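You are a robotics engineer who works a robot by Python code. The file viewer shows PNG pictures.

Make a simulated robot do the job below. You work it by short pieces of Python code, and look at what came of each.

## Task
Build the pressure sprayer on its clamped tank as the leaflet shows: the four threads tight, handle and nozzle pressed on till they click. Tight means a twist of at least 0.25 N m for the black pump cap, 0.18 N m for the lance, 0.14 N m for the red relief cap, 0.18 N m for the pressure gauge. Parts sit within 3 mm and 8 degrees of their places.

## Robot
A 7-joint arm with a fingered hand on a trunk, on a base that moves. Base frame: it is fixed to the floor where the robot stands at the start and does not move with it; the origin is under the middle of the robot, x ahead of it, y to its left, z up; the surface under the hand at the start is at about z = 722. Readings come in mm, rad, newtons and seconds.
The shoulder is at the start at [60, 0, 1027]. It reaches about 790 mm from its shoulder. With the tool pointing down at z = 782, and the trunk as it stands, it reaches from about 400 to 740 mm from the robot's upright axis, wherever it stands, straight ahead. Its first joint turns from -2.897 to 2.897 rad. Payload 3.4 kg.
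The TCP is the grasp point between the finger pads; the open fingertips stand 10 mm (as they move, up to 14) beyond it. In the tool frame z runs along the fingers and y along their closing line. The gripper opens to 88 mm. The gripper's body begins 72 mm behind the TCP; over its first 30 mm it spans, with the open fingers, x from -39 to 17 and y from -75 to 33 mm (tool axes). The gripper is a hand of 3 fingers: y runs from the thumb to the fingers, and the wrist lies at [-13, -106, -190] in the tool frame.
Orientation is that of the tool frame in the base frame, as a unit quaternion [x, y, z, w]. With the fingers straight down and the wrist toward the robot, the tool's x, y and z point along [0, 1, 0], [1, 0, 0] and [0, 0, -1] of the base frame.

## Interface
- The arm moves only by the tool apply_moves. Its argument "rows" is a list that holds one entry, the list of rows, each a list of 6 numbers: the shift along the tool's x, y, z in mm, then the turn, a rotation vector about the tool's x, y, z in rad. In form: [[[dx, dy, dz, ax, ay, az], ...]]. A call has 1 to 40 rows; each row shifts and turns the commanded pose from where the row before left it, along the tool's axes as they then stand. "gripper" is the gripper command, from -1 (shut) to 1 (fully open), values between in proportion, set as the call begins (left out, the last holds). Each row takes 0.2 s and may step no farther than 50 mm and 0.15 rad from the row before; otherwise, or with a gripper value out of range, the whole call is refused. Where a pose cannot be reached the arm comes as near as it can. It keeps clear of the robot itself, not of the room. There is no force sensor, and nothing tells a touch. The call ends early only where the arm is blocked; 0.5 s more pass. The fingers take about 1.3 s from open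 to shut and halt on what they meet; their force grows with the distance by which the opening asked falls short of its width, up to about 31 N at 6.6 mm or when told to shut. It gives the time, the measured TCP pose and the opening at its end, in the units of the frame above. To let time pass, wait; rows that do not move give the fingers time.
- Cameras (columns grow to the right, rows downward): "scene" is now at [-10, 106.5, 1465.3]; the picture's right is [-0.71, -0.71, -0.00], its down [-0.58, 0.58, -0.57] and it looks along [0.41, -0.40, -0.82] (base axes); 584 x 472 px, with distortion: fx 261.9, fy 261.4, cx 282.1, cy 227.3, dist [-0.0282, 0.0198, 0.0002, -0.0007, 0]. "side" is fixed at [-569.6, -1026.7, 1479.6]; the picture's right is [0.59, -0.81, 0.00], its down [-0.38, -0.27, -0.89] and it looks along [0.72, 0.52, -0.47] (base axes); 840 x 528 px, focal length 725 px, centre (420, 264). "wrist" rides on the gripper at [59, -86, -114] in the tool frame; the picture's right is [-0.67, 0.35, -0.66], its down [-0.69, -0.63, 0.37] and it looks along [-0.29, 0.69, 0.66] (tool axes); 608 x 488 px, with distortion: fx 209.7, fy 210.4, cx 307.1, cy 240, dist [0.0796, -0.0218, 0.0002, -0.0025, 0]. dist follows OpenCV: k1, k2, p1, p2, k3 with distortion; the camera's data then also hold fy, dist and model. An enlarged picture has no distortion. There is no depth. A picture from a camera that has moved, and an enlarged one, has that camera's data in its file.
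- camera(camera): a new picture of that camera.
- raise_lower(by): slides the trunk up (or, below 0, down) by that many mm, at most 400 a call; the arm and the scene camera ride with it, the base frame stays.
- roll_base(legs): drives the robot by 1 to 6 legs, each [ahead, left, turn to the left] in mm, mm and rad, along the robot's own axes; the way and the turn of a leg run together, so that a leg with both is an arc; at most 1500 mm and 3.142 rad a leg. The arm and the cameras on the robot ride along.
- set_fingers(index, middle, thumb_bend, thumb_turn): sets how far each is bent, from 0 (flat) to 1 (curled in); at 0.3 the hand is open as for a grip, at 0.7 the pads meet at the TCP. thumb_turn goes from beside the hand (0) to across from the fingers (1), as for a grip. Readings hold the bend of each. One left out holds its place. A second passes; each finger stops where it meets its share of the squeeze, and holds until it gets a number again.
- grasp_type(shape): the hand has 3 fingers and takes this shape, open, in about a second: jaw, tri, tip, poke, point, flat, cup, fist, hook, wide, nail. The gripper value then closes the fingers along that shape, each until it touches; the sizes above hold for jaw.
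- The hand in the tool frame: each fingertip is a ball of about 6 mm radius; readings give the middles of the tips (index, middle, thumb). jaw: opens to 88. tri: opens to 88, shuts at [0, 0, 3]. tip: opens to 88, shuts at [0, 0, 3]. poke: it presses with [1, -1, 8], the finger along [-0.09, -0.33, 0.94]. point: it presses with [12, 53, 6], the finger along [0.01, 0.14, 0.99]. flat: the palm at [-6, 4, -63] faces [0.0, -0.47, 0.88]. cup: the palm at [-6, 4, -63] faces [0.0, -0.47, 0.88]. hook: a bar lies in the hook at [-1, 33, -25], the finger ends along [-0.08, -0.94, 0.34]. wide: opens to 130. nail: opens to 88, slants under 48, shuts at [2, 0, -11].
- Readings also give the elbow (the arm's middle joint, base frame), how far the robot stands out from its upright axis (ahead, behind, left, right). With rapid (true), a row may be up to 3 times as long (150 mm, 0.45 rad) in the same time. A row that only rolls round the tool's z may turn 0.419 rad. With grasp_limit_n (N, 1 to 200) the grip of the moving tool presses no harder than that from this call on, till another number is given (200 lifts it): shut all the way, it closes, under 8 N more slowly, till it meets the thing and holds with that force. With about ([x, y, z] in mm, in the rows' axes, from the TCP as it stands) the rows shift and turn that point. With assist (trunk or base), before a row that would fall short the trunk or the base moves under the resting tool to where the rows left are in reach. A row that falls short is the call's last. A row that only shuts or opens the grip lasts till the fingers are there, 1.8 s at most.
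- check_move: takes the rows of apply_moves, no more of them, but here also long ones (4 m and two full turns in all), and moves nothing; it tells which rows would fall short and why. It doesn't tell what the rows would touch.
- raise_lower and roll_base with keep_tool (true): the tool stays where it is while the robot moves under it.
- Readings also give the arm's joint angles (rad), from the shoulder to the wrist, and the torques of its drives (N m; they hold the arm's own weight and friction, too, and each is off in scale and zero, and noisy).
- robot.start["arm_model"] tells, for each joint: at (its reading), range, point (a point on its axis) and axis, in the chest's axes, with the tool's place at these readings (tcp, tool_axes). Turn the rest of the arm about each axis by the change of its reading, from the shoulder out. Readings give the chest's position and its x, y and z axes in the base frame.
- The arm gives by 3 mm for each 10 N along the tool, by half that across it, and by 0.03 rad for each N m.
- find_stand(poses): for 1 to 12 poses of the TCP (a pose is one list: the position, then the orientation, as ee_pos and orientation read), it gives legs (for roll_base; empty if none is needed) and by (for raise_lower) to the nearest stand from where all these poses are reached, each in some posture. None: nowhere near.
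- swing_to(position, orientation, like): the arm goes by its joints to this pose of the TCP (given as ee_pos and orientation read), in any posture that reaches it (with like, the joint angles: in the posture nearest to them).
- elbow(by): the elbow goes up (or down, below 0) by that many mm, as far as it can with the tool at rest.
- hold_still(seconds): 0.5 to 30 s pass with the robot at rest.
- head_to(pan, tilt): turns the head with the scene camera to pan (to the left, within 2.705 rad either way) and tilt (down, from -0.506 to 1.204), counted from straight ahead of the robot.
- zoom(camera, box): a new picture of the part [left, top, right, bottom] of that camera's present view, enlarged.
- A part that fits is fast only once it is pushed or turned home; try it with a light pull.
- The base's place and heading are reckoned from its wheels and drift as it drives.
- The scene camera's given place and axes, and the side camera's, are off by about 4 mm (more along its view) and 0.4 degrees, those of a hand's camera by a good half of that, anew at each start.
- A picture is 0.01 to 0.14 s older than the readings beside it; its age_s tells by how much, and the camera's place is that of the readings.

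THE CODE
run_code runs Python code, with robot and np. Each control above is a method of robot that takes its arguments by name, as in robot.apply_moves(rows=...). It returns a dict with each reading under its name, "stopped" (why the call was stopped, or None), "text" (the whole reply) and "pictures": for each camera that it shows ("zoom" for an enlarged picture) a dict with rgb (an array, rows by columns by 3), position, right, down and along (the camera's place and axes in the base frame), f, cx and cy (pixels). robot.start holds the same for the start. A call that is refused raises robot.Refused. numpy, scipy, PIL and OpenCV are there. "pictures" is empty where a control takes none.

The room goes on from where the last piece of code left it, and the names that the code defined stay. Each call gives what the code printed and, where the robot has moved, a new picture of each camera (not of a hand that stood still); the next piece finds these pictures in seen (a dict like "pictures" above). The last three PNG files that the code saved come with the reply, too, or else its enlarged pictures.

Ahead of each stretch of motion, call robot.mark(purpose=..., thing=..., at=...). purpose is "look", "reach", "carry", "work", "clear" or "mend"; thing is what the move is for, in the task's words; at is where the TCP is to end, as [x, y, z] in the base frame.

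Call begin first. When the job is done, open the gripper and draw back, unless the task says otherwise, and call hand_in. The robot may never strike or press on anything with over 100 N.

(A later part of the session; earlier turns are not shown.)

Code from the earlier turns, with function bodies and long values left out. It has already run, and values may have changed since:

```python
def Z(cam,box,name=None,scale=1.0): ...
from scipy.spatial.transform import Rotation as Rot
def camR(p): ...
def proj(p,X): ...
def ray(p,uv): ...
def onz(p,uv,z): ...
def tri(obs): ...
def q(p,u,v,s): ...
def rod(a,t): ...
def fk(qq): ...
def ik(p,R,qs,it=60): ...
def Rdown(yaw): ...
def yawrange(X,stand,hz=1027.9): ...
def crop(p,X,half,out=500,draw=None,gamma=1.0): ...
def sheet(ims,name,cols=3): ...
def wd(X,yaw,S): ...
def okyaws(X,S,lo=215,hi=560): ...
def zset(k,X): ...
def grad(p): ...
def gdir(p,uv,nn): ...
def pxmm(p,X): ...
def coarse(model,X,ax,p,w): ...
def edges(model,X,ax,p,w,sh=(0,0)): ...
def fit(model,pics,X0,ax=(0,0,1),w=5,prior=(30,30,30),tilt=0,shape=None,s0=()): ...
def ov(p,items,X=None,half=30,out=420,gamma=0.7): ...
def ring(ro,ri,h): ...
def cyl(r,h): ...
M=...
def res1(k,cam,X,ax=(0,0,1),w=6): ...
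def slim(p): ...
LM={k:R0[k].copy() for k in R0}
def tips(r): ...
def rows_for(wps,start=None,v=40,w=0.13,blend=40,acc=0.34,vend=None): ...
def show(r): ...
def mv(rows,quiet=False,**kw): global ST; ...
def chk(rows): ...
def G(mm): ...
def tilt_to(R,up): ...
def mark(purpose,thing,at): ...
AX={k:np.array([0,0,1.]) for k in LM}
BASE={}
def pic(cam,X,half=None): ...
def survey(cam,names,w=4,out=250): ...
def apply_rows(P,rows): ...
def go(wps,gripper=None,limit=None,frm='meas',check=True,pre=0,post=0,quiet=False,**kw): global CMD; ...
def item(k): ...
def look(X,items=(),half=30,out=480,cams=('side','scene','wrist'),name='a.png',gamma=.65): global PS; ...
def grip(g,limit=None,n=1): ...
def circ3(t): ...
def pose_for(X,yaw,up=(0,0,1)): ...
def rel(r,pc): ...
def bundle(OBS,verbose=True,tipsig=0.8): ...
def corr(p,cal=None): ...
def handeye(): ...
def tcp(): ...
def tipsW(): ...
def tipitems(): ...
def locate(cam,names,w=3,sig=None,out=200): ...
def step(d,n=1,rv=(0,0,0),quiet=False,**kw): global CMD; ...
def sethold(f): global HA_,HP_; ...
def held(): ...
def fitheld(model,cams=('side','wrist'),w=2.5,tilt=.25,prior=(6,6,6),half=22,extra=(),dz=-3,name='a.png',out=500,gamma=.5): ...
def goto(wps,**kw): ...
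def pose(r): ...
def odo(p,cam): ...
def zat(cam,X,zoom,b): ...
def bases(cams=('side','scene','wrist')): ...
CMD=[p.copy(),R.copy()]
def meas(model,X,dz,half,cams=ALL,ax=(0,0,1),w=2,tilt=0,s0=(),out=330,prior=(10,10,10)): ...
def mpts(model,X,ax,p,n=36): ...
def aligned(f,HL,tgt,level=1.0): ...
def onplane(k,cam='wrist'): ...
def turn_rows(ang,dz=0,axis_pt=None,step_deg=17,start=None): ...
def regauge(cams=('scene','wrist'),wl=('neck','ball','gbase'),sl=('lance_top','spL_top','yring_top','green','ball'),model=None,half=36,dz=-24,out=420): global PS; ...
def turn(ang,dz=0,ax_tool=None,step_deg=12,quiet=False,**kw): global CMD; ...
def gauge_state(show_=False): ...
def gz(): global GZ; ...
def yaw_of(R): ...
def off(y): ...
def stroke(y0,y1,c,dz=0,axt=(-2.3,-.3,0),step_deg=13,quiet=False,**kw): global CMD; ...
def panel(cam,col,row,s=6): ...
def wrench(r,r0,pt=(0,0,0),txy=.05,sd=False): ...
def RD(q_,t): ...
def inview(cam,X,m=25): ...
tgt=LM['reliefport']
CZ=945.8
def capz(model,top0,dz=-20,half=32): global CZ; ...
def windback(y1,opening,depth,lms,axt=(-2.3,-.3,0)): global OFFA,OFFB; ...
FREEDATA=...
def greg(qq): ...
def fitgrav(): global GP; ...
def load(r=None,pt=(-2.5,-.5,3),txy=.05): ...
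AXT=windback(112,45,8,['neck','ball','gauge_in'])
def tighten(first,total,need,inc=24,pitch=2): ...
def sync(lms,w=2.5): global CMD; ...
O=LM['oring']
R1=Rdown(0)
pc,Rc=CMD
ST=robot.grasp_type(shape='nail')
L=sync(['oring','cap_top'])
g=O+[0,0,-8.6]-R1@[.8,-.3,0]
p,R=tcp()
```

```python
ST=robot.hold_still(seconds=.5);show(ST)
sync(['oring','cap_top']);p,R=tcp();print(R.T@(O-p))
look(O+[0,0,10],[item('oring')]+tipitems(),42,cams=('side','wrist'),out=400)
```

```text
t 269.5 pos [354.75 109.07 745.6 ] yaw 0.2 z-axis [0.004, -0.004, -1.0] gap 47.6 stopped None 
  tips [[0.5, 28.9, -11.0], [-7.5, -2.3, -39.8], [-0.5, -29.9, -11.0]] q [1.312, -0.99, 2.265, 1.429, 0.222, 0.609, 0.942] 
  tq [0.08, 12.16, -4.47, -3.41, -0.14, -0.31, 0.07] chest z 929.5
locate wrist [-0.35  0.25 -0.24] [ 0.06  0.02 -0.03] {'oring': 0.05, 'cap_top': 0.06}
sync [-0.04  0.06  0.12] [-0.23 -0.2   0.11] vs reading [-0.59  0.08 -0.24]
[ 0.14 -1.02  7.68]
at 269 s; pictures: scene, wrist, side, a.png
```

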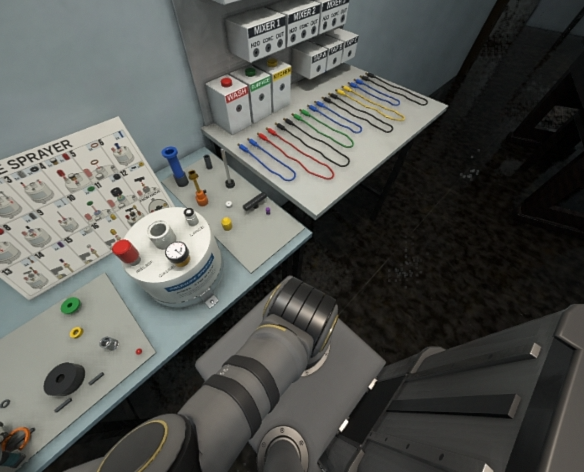

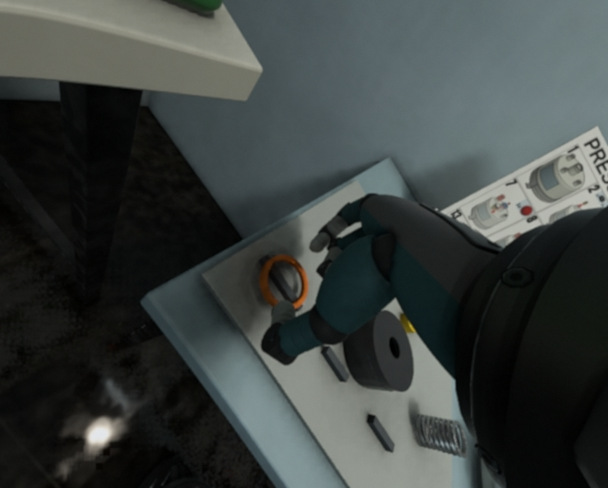

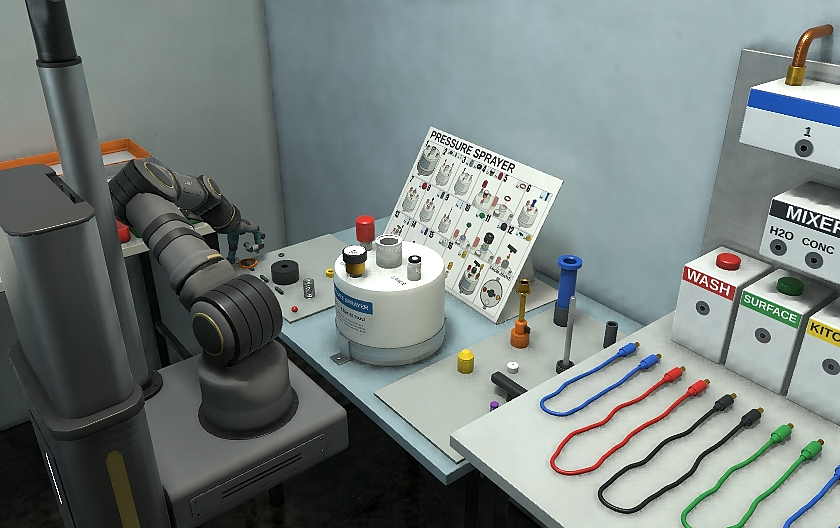

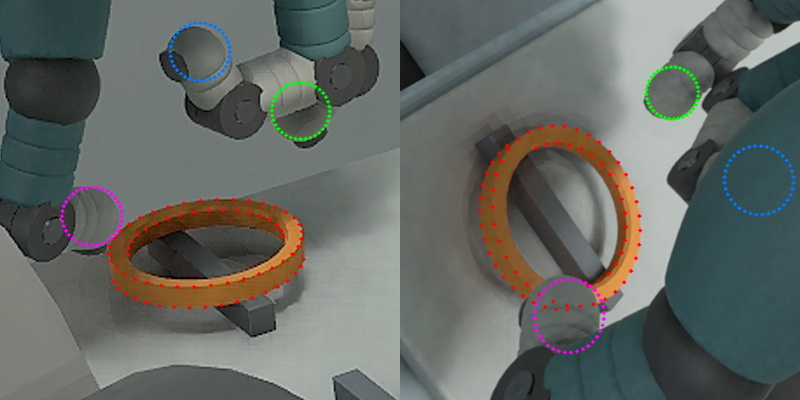

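```python
pc,Rc=CMD;d=R@[-.35,-.5,16.6]
go([(pc+[d[0],d[1],-6],Rc),(pc+d,Rc)],frm='cmd',v=6,blend=2,acc=.6,vend=.4)
sync(['oring','cap_top']);p,R=tcp();e=R.T@(O-p);print(e)
look(O,[item('oring')]+tipitems(),38,cams=('side','wrist'),out=400,name='b.png')
assert -10.2<e[2]<-8 and abs(e[0]-.5)<1.2 and abs(e[1]+.5)<1.5
grip(-1,4)
mark('carry','orange O-ring',LM['neck']+[0,0,-5])
step([0,0,24],3)
sync(['cap_top','spL_top'])
HP_=np.array([.8,-1,-8]);HA_=np.array([0,0,-1.])
X,a=held();PS={c:pic(c,X,36) for c in('side','wrist')}
M['oring']=[('c',19.9,0,'a'),('c',19.9,-4.9,'n'),('c',16.05,-.9,'f'),('c',16.05,-4.2,(120,240))]
f=fitheld(M['oring'],prior=(4,4,4),tilt=.4,extra=tipitems(),out=450,half=34)
```

```text
t 270.6 pos [353.44 107.47 728.5 ] yaw 0.2 z-axis [0.001, -0.004, -1.0] gap 47.6 stopped None 
  tips [[0.5, 28.9, -11.0], [-7.5, -2.3, -39.8], [-0.5, -29.9, -11.0]] q [1.318, -1.023, 2.278, 1.431, 0.236, 0.579, 0.953] 
  tq [-0.21, 12.2, -4.43, -2.93, -0.13, -0.37, 0.07] chest z 929.5
  rows 4 meas-goal [-0.28 -1.25 -0.26] [-0.24 -0.08  0.17] meas-cmd [-0.28 -1.25 -0.26] [-0.24 -0.08  0.17]
locate wrist [-0.44 -1.03 -0.29] [-0.01  0.   -0.03] {'oring': 0.22, 'cap_top': 0.09}
sync [ 0.03 -0.13  0.01] [-0.21 -0.09  0.15] vs reading [0.31 1.13 0.27]
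[ 0.62 -0.57 -8.91]
t 272.1 pos [352.94 107.28 728.8 ] yaw 0.2 z-axis [0.004, -0.004, -1.0] gap 33.4 stopped None 
  tips [[1.2, 22.8, -9.8], [-6.8, -2.8, -43.5], [1.3, -24.8, -11.0]] q [1.316, -1.021, 2.276, 1.433, 0.236, 0.579, 0.953] 
  tq [0.21, 12.12, -4.45, -2.88, -0.18, -0.32, 0.07] chest z 929.5
t 273.2 pos [354.35 108.77 752.8 ] yaw 0.2 z-axis [0.004, -0.004, -1.0] gap 32.7 stopped None 
  tips [[1.2, 22.8, -9.8], [-6.5, -3.4, -46.4], [1.6, -24.2, -10.7]] q [1.304, -0.974, 2.253, 1.433, 0.227, 0.621, 0.93] 
  tq [-0.12, 12.57, -4.73, -3.71, -0.18, -0.23, 0.03] chest z 929.5
locate wrist [ 0.04  0.48 -0.15] [ 0.07 -0.01 -0.03] {'cap_top': 0.05, 'spL_top': 0.03}
sync [ 0.08 -0.26 -0.06] [-0.25 -0.21  0.1 ] vs reading [-0.52 -0.43 -0.09]
in hand [ 1.1  -1.3  -7.75] [0.053, -0.012, -0.999] inl 0.88
world [352.5  109.48 760.45] [-0.016, 0.057, 0.998]
at 273 s; pictures: scene, wrist, side, b.png, a.png
```

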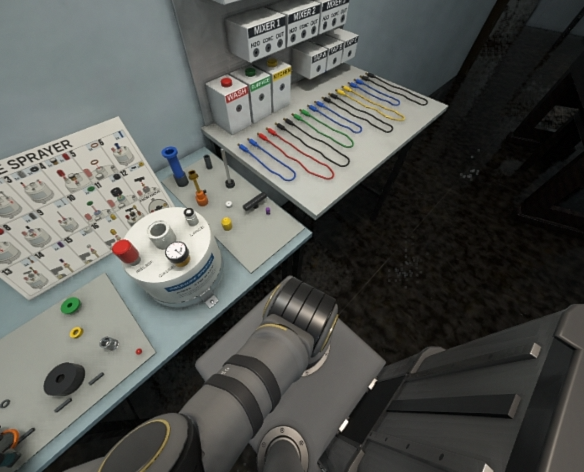

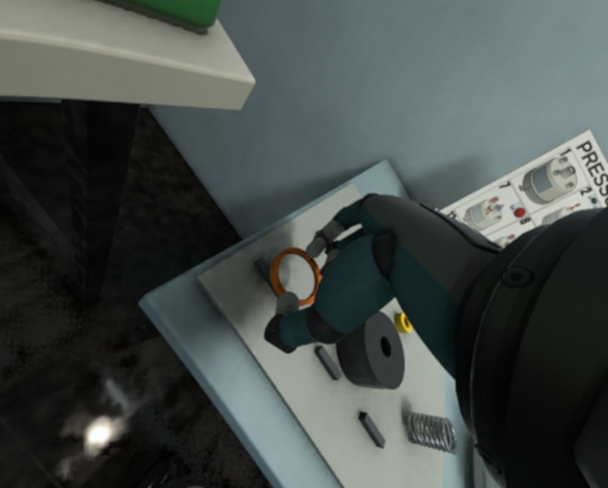

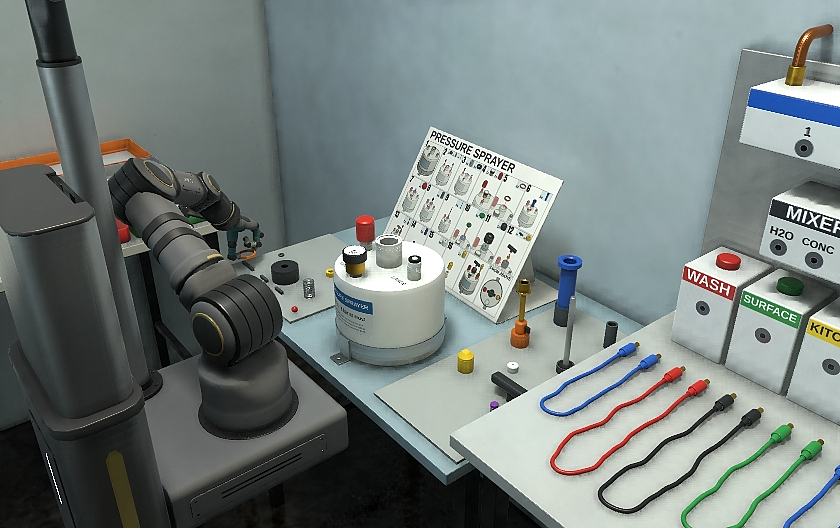

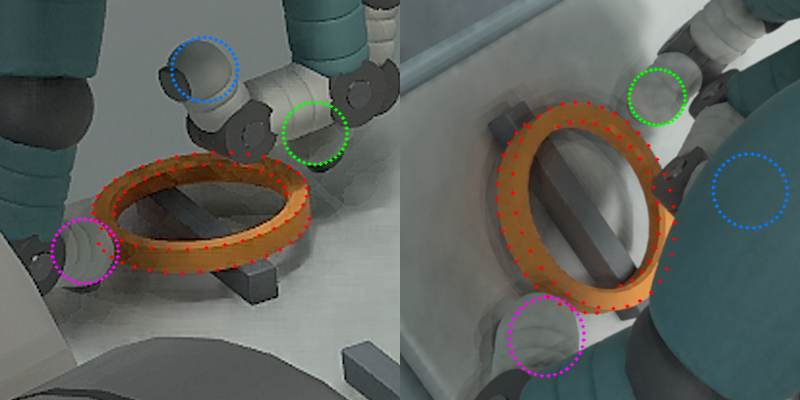

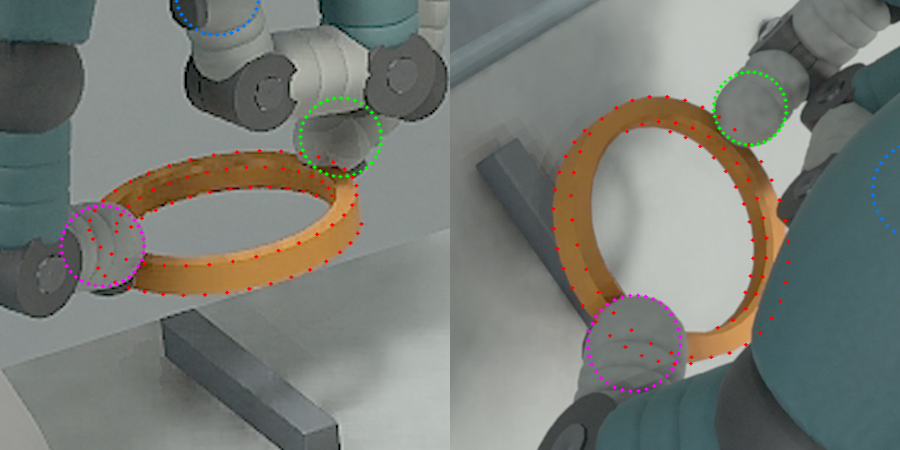

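```python
tgt=LM['neck'].copy();HL=4.9
pa,Ra=pose_for(tgt+[0,0,HL+7],-55)
mark('carry','O-ring',pa+[0,0,-8])
goto([(np.array([350,70,880.]),Rdown(-12)),(np.array([335,-160,1000.]),Rdown(-42)),(pa+[0,0,45],Ra),(pa,Ra)],blend=[70,70,25,0],vend=0.2,post=1)
bases();locate('wrist',['gauge_in','red_in','neck','lbase','rbase','gbase']);
X,a=held();print('held',X-tgt,a,'tcp-cmd',tcp()[0]-CMD[0])
look(X+[0,0,-6],[dict(X=X,ax=a,model=M['oring']),item('neck')],half=34,out=520)
```

```text
t 277.9 pos [ 322.68 -315.76  928.3 ] yaw -54.8 z-axis [0.039, 0.042, -0.998] gap 0.0 stopped None 
  tips [[3.8, 3.6, -10.9], [-6.3, -2.6, -41.4], [1.8, -6.2, -12.0]] q [1.318, 0.684, 2.152, 2.189, -1.199, 1.499, 1.848] 
  tq [0.01, -2.91, 3.45, -4.05, -0.42, 0.06, 0.06] chest z 927.9
  rows 19 meas-goal [-0.53 -0.97 -0.7 ] [ 0.07 -0.18  0.21] meas-cmd [-0.53 -0.97 -0.71] [ 0.07 -0.18  0.21]
locate wrist [ 0.26 -0.05 -0.9 ] [-0.05 -0.25  0.07] {'gauge_in': 0.22, 'red_in': 0.36, 'neck': 0.19, 'lbase': 0.9, 'rbase': 1.98, 'gbase': 1.77}
held [-0.9  -1.04 12.42] [-0.  0.  1.] tcp-cmd [-0.88 -1.07  0.52]
at 279 s; pictures: scene, wrist, side, a.png
```

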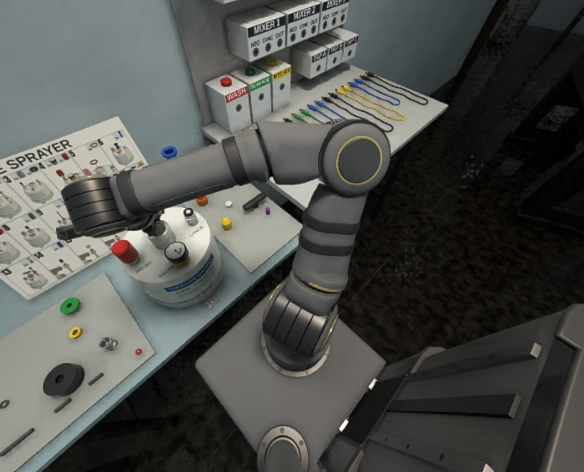

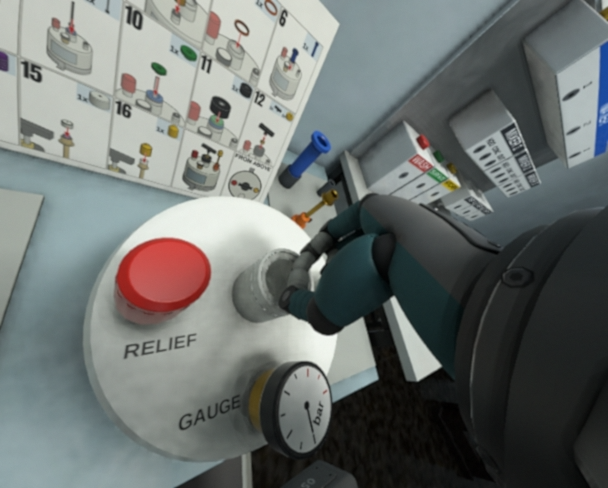

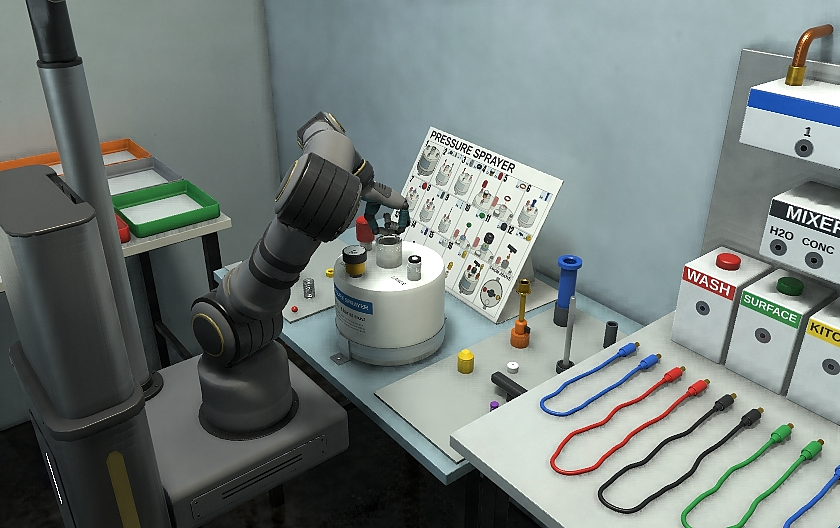

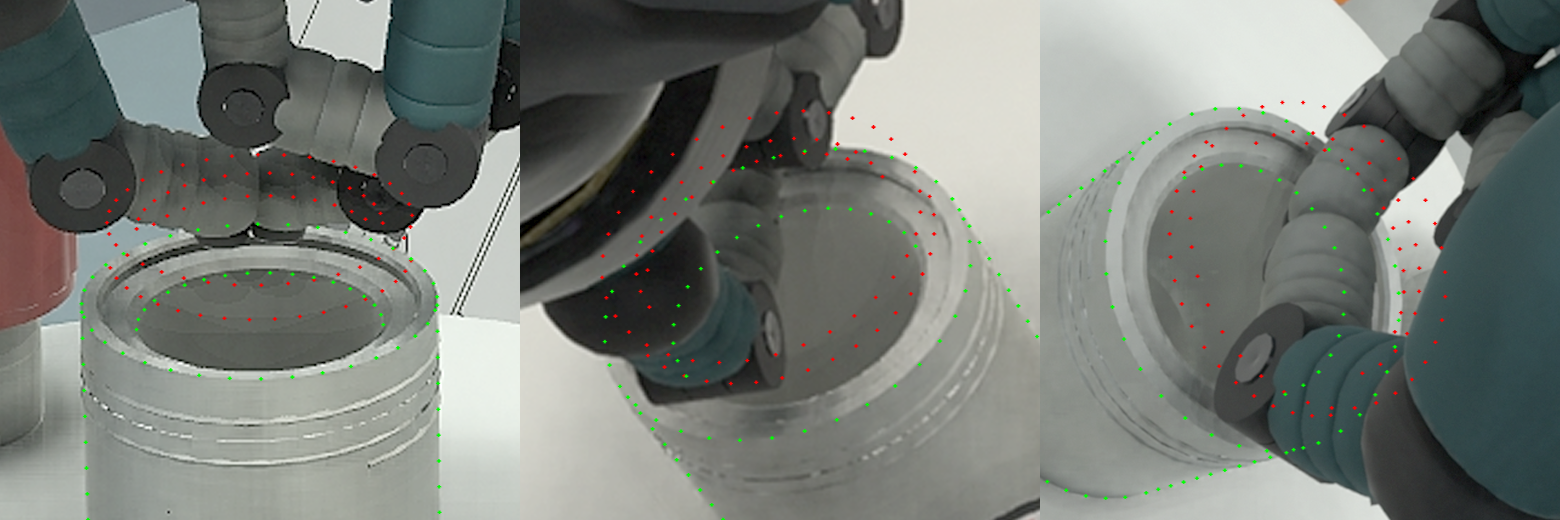

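```python
from PIL import Image
ims=[]
for box in ([0,250,240,472],):
    ims.append(robot.zoom(camera='scene',box=box)['pictures']['zoom']['rgb'])
ims.append(robot.zoom(camera='side',box=[180,180,460,400])['pictures']['zoom']['rgb'])
Image.fromarray(ims[0]).resize((1168,944)).save('a.png');Image.fromarray(ims[1]).resize((1260,792)).save('b.png')
print([i.shape for i in ims]);print(proj(corr(BASE['scene']),LM['oring']),proj(corr(BASE['side']),LM['oring']))
```

```text
[(475, 584, 3), (528, 840, 3)]
[[ 13.55 442.52]] [[247.74 262.37]]
at 279 s; pictures: a.png, b.png
```

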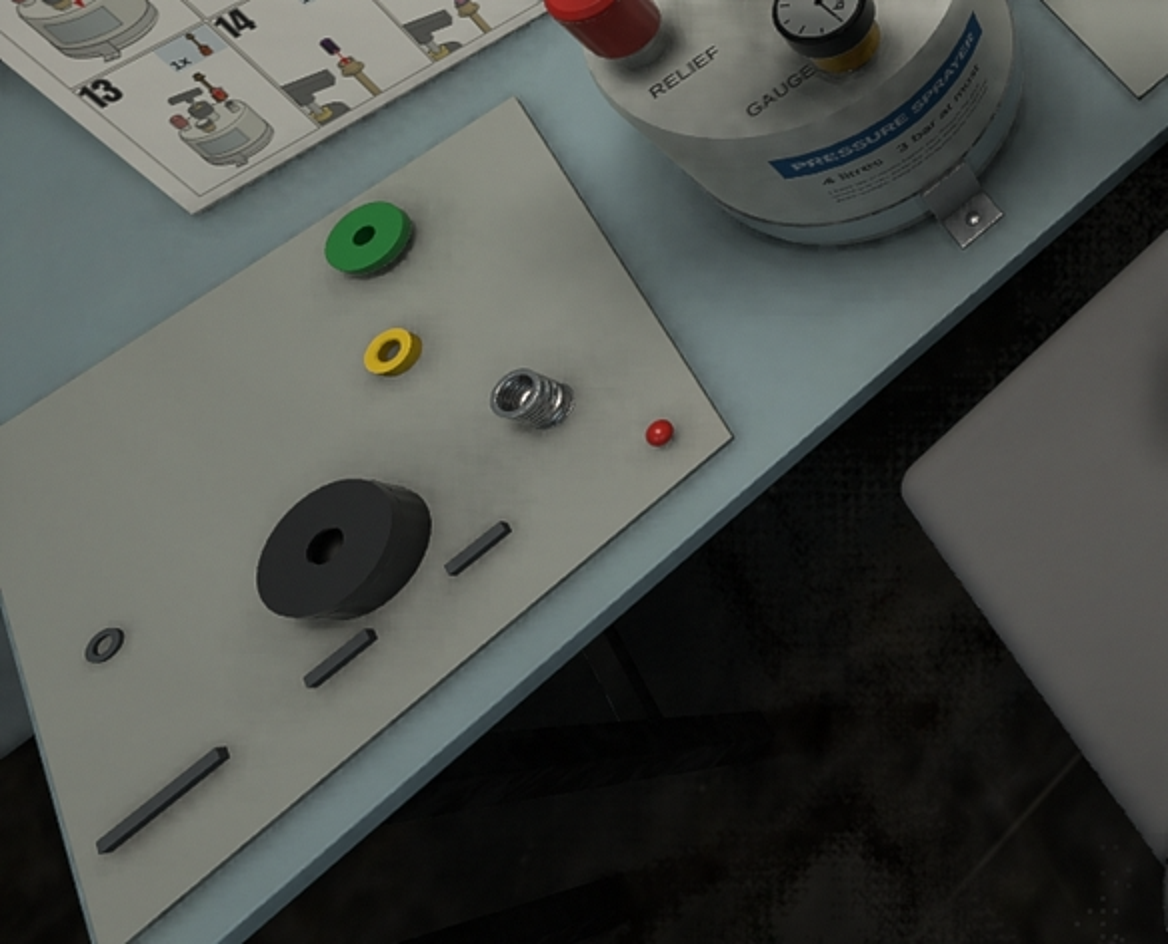

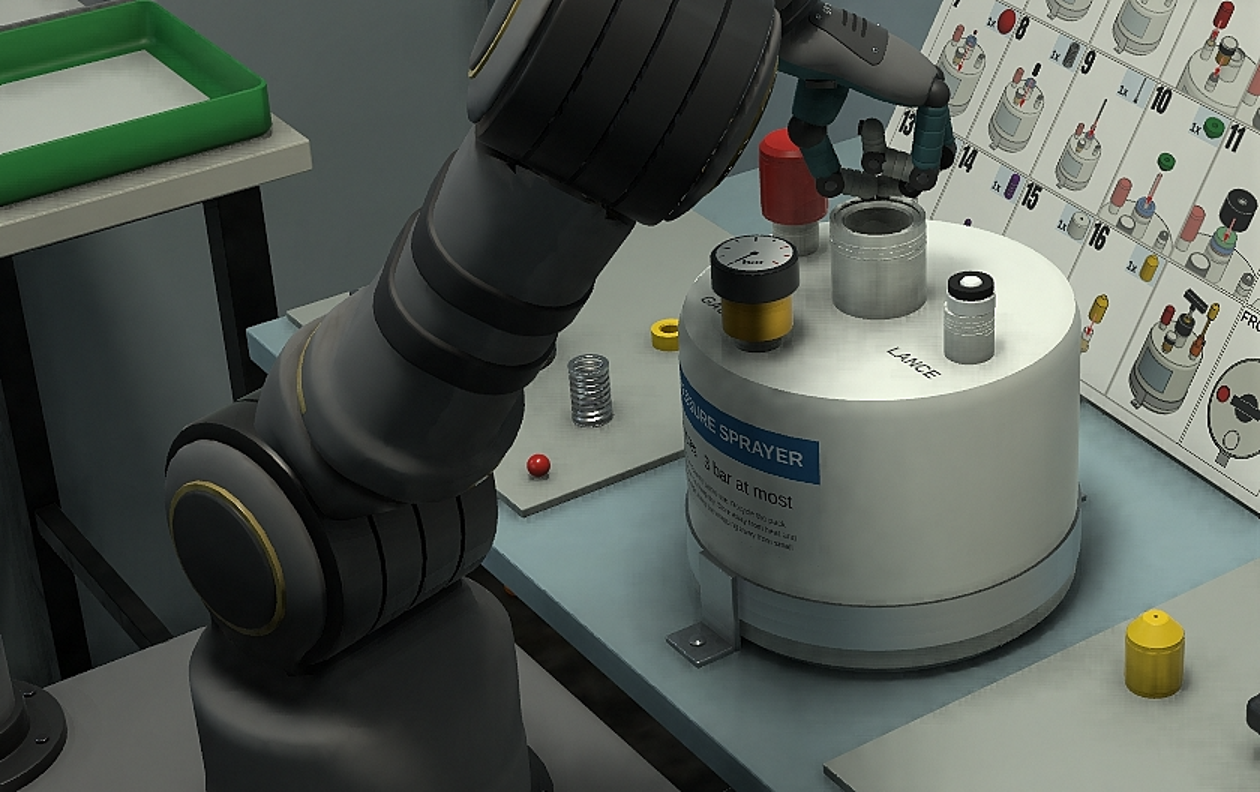

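```python
z1=robot.zoom(camera='side',box=[280,325,340,365])['pictures']['zoom']
g=lambda a,gm=.5:(255*(a/255.)**gm).astype(np.uint8)
Image.fromarray(g(z1['rgb'])).save('a.png')
z2=robot.zoom(camera='scene',box=[0,236,292,472])['pictures']['zoom']
Image.fromarray(g(z2['rgb'],.45)).resize((1168,944)).save('b.png')
z3=robot.camera(camera='wrist')['pictures']['wrist']
Image.fromarray(g(z3['rgb'],.6)).resize((1216,976)).save('c.png')
```

```text
at 279 s; pictures: a.png, b.png, c.png
```

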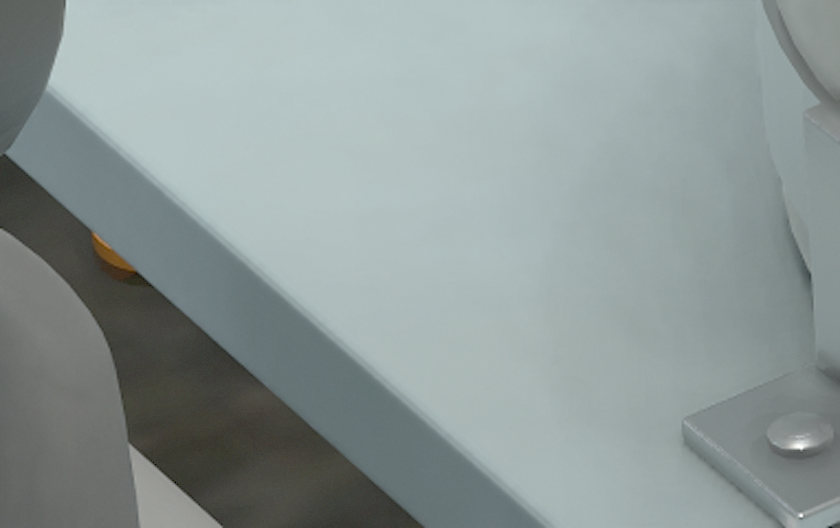

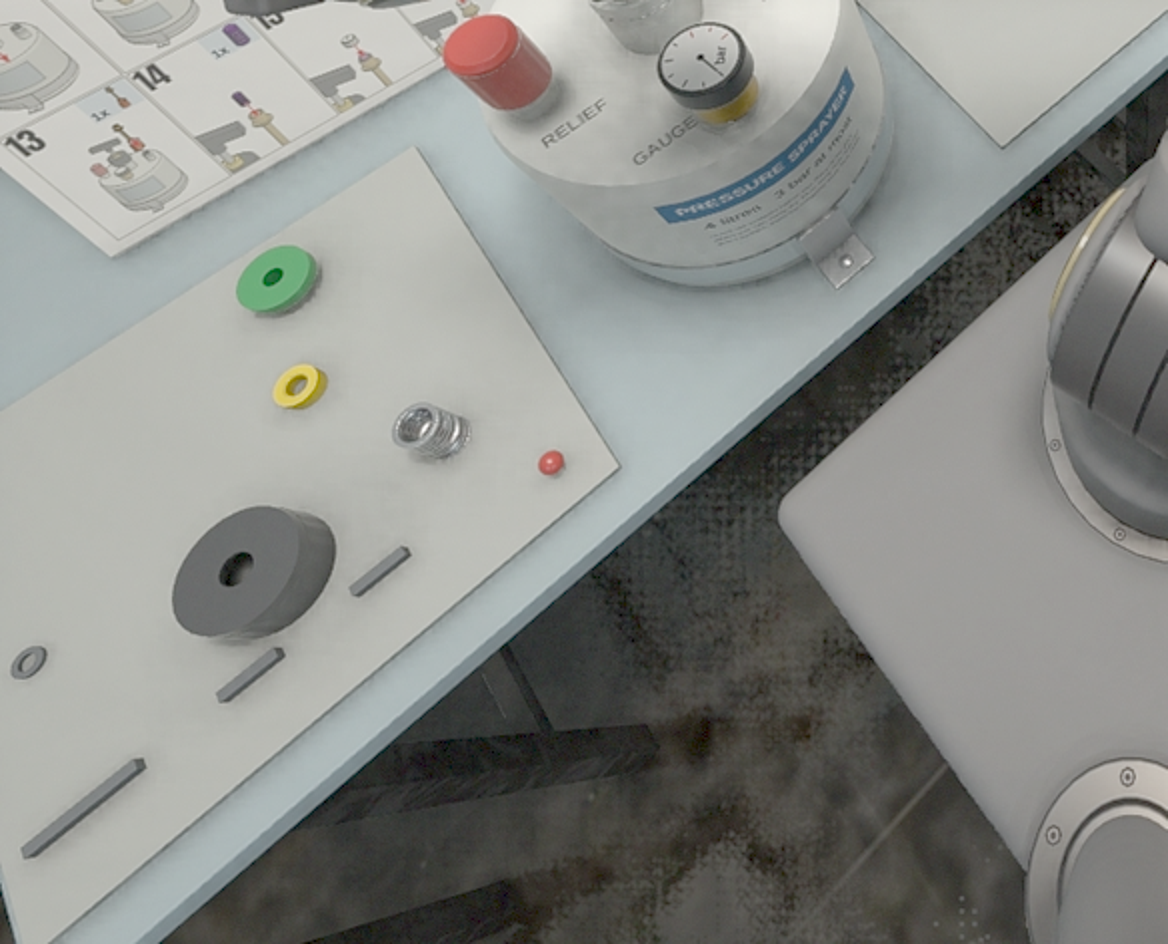

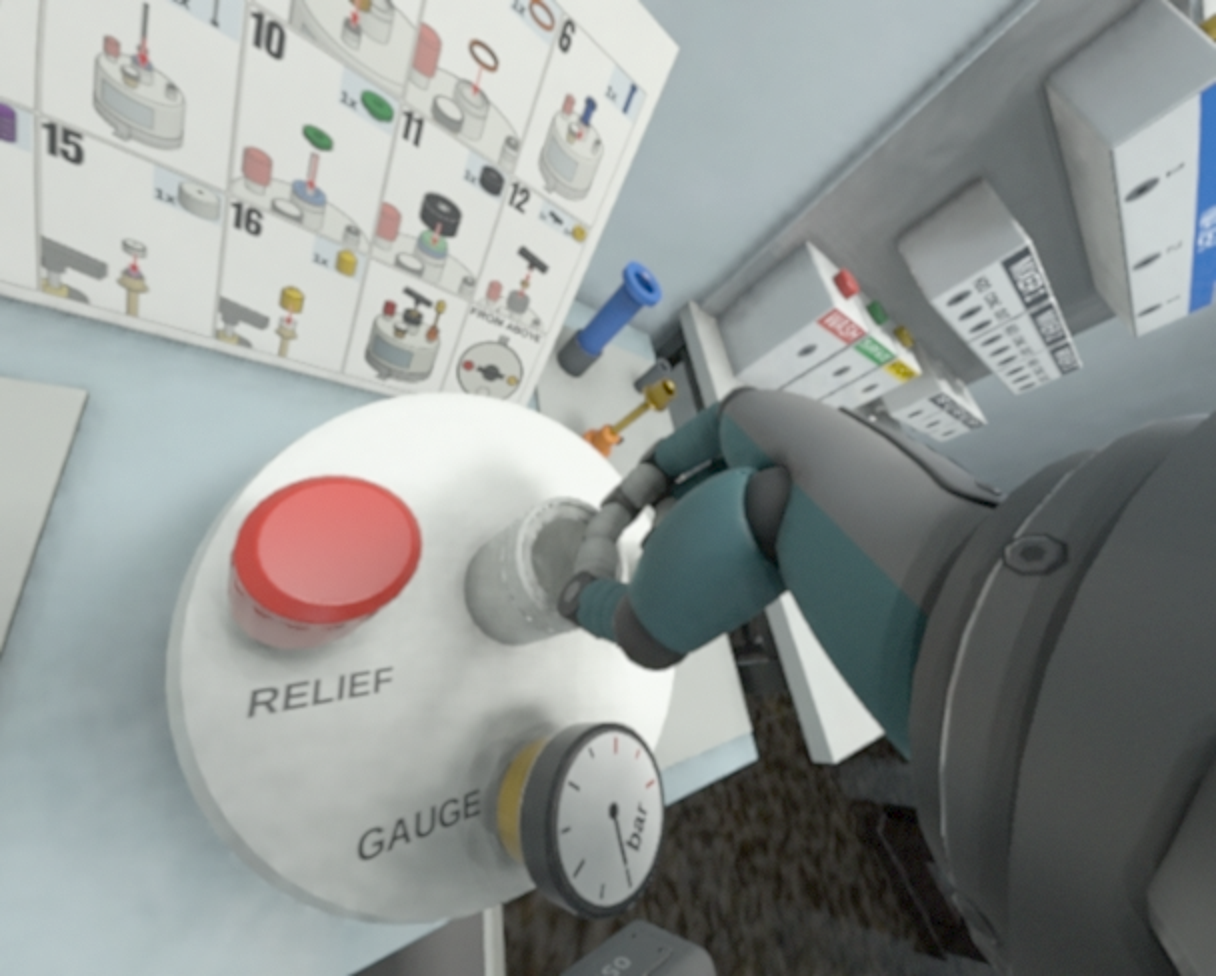

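```python
zc=corr(odo(z1,'side')) if True else None
for uv in [(93,240),(112,262),(133,271)]:
    print(uv,onz(zc,uv,0),onz(zc,uv,4))
print({k:v for k,v in robot.start.items() if k not in('pictures','text')})
print(robot.start['text'][:3000])
print({k:v for k,v in ST.items() if k not in('pictures','text')})
```

```text
(93, 240) [919.76 652.67   0.  ] [915.72 648.12   4.  ]
(112, 262) [915.17 640.76   0.  ] [911.15 636.24   4.  ]
(133, 271) [915.42 632.98   0.  ] [911.4  628.49   4.  ]
{'stopped': None, 'time': 0.0, 'ee_pos': [200.2, -350.1, 1047.7], 'orientation': [0.707, 0.707, 0.0, 0.001], 'finger_gap': 87.4, 'shape': 'jaw', 'bend': [0.3, 0.3, 0.3, 0.97], 'fingertips': [[4.9, 49.1, 2.1], [-9.4, 49.6, 3.1], [0.0, -50.4, 1.1]], 'joint angles': [-0.415, -0.452, -1.602, 1.747, 0.169, 1.157, -1.295], 'joint torques': [0.1, 4.09, 2.94, -4.39, 0.42, -0.1, 0.07], 'elbow': [-34.0, -75.1, 1260.8], 'trunk travel left (down, up)': [-500.0, 90.0], 'robot x, y, heading': [1.0, -1.5, -0.002], 'stands out': [264.0, 245.0, 237.0, 407.0], 'chest position': [-1.3, 0.7, 1027.9], 'chest axes': [[1.0, 0.0, 0.001], [0.0, 1.0, 0.0], [-0.001, 0.0, 1.0]], 'head pan, tilt': [-0.784, 0.962], 'arm_model': {'at': [-0.41486, -0.45256, -1.60151, 1.74673, 0.16877, 1.15628, -1.29434], 'range': [[-2.86234, 2.86234], [-1.46608, 2.05949], [-2.56563, 2.56563], [0.03491, 2.56563], [-2.86234, 2.86234], [-2.00713, 2.00713], [-3.00197, 3.00197]], 'point': [[60.9, 0.0, -153.2], [61.0, 0.0, 0.3], [29.8, -13.7, 70.6], [-30.0, -77.5, 234.1], [2.7, -176.6, 247.4], [96.0, -362.6, 211.3], [138.1, -362.7, 155.3]], 'axis': [[-0.001, 0.0, -1.0], [-0.403, 0.9152, 0.0004], [-0.3992, -0.1762, 0.8998], [0.8355, 0.3342, 0.4361], [0.4416, -0.8808, -0.171], [0.7687, 0.2731, 0.5783], [0.6013, -0.0007, -0.799]], 'slides': [False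, False, False, False, False, False, False], 'tcp': [201.8, -350.1, 21.4], 'tool_axes': [[0.0002, 1.0, -0.0007], [1.0, -0.0002, -0.0006], [-0.0006, -0.0007, -1.0]]}}
time: 0.0
ee_pos: [200.2, -350.1, 1047.7]
orientation: [0.707, 0.707, 0.0, 0.001]
finger_gap: 87.4
shape: jaw
bend: [0.3, 0.3, 0.3, 0.97]
fingertips: [[4.9, 49.1, 2.1], [-9.4, 49.6, 3.1], [0.0, -50.4, 1.1]]
joint angles: [-0.415, -0.452, -1.602, 1.747, 0.169, 1.157, -1.295]
joint torques: [0.1, 4.09, 2.94, -4.39, 0.42, -0.1, 0.07]
elbow: [-34.0, -75.1, 1260.8]
trunk travel left (down, up): [-500.0, 90.0]
robot x, y, heading: [1.0, -1.5, -0.002]
stands out: [264.0, 245.0, 237.0, 407.0]
chest position: [-1.3, 0.7, 1027.9]
chest axes: [[1.0, 0.0, 0.001], [0.0, 1.0, 0.0], [-0.001, 0.0, 1.0]]
head pan, tilt: [-0.784, 0.962]
{'stopped': None, 'time': 277.9, 'ee_pos': [322.9, -312.5, 928.3], 'orientation': [0.952, 0.305, 0.025, -0.014], 'finger_gap': 0.0, 'shape': 'nail', 'bend': [0.76, 0.94, 0.54, 1.0], 'fingertips': [[3.8, 3.6, -10.9], [-6.3, -2.6, -41.4], [1.8, -6.2, -12.0]], 'joint angles': [1.318, 0.684, 2.152, 2.189, -1.199, 1.499, 1.848], 'joint torques': [0.01, -2.91, 3.45, -4.05, -0.42, 0.06, 0.06], 'elbow': [12.8, -454.0, 1143.0], "joints allow a turn about the tool's z of": [1.745, -4.363], 'trunk travel left (down, up)': [-402.0, 188.0], 'robot x, y, heading': [-71.9, -290.1, -0.255], 'stands out': [424.0, 270.0, 262.0, 272.0], 'chest position': [-71.8, -287.2, 927.9], 'chest axes': [[0.9667, -0.2558, 0.0005], [0.2558, 0.9667, -0.0004], [-0.0004, 0.0005, 1.0]], 'head pan, tilt': [-0.784, 0.962]}
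at 279 s; pictures: none, as the robot has not moved
```

```python
s0=robot.start['pictures']
a=s0['side']['rgb'][325:365,280:340];b=robot.camera(camera='side')['pictures']['side']['rgb']
import cv2
Image.fromarray(np.hstack([cv2.resize(g(a),None,fx=10,fy=10,interpolation=cv2.INTER_CUBIC),cv2.resize(g(b[325:365,280:340]),None,fx=10,fy=10,interpolation=cv2.INTER_CUBIC)])).save('a.png')
Image.fromarray(g(s0['side']['rgb'],.6)).resize((1680,1056)).save('b.png')
Image.fromarray(g(b,.6)).resize((1680,1056)).save('c.png')
```

```text
at 279 s; pictures: a.png, b.png, c.png
```

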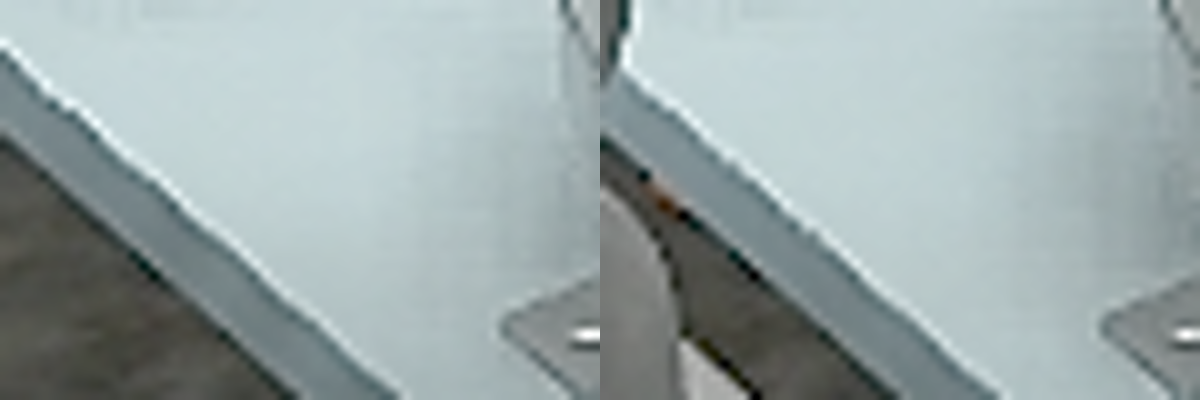

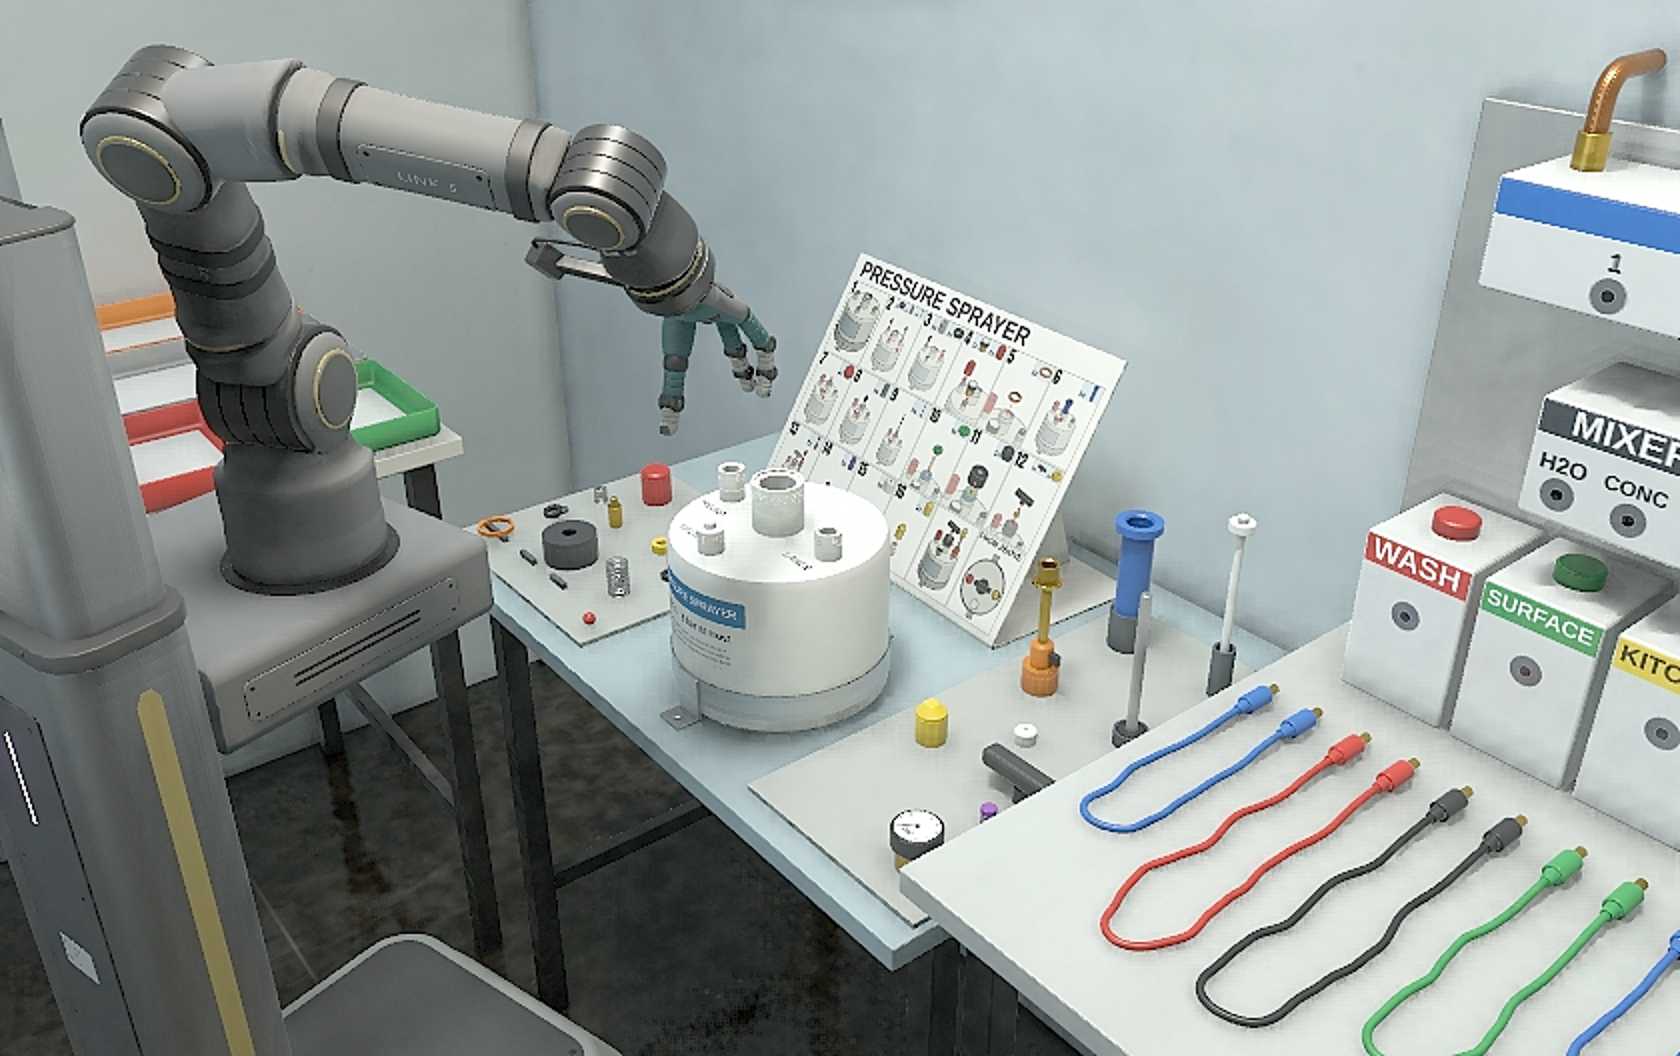

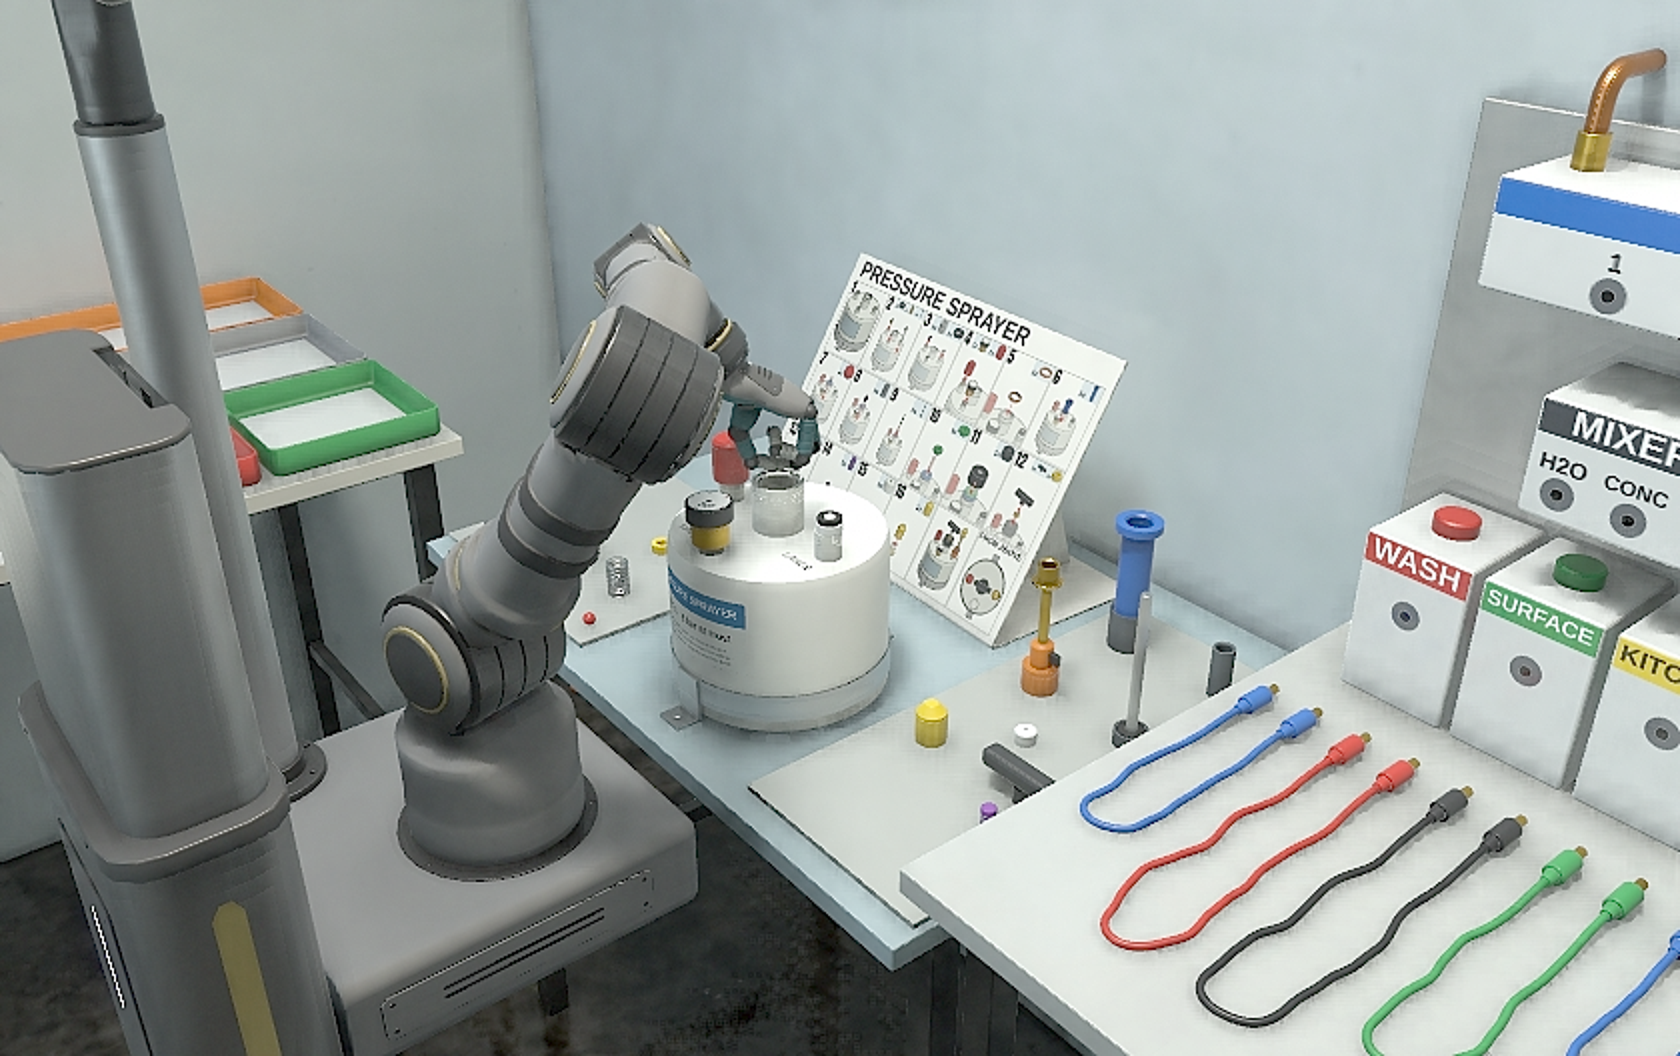

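```python
ps=corr(BASE['side'])
hd=-0.26;U=np.array([np.cos(hd),np.sin(hd)]);V=np.array([-np.sin(hd),np.cos(hd)])
def uv_(X):return np.round([X[:2]@U,X[:2]@V,X[2]],0)
for n,px,z in [('leftwall floor a',(225/2,777/2),0),('leftwall floor b',(495/2,678/2),0),('leftwall floor c',(0,862/2),0),('traytable corner',(462/2,437/2),811),('traytable edge',(245/2,495/2),811),('traytable far',(255/2,290/2),811),('tray leg near',(487/2,950/2),0),('tray leg far',(332/2,757/2),0),('work leg',(552/2,1010/2),0),('table corner',(430/2,541/2),722),('table corner R',(890/2,950/2),722),('table back',(1280/2,652/2),722),('ring',(287.5,344.5),0)]:
    X=onz(ps,px,z);print(n,X,uv_(X))
print(uv_(np.array([-71,-287,0])))
for z in (1300,1000,700):print('corner line',uv_(onz(ps,(282,200),z)))
```

```text
leftwall floor a [395.03 922.54   0.  ] [145. 993.   0.]
leftwall floor b [858.08 783.95   0.  ] [628. 978.   0.]
leftwall floor c [  70.4  1013.13    0.  ] [-192.  997.    0.]
traytable corner [385.51 187.91 811.  ] [324. 281. 811.]
traytable edge [155.1  256.23 811.  ] [ 84. 287. 811.]
traytable far [558.21 826.01 811.  ] [327. 942. 811.]
tray leg near [378.73 272.32   0.  ] [296. 361.   0.]
tray leg far [532.95 825.34   0.  ] [303. 935.   0.]
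work leg [353.75 117.03   0.  ] [312. 204.   0.]
table corner [303.81 162.43 722.  ] [252. 235. 722.]
table corner R [  85.16 -597.94  722.  ] [ 236. -556.  722.]
table back [ 635.67 -679.36  722.  ] [ 789. -493.  722.]
ring [918.51 639.92   0.  ] [723. 855.   0.]
[   5. -296.    0.]
corner line [ -86. -753. 1300.]
corner line [ 253. -105. 1000.]
corner line [592. 543. 700.]
at 279 s; pictures: none, as the robot has not moved
```

```python
mark('mend','O-ring',pose(ST)[0])
r=robot.head_to(pan=1.45,tilt=0.72);ST=r if 'joint angles' in r else ST
p=robot.camera(camera='scene')['pictures']['scene'];pc=corr(odo(p,'scene'))
print(proj(pc,[925,650,0]))
Image.fromarray(g(p['rgb'],.5)).resize((1460,1180),Image.BICUBIC).save('a.png')
```

```text
[[383.57 285.12]]
at 281 s; pictures: scene, wrist, side, a.png
```

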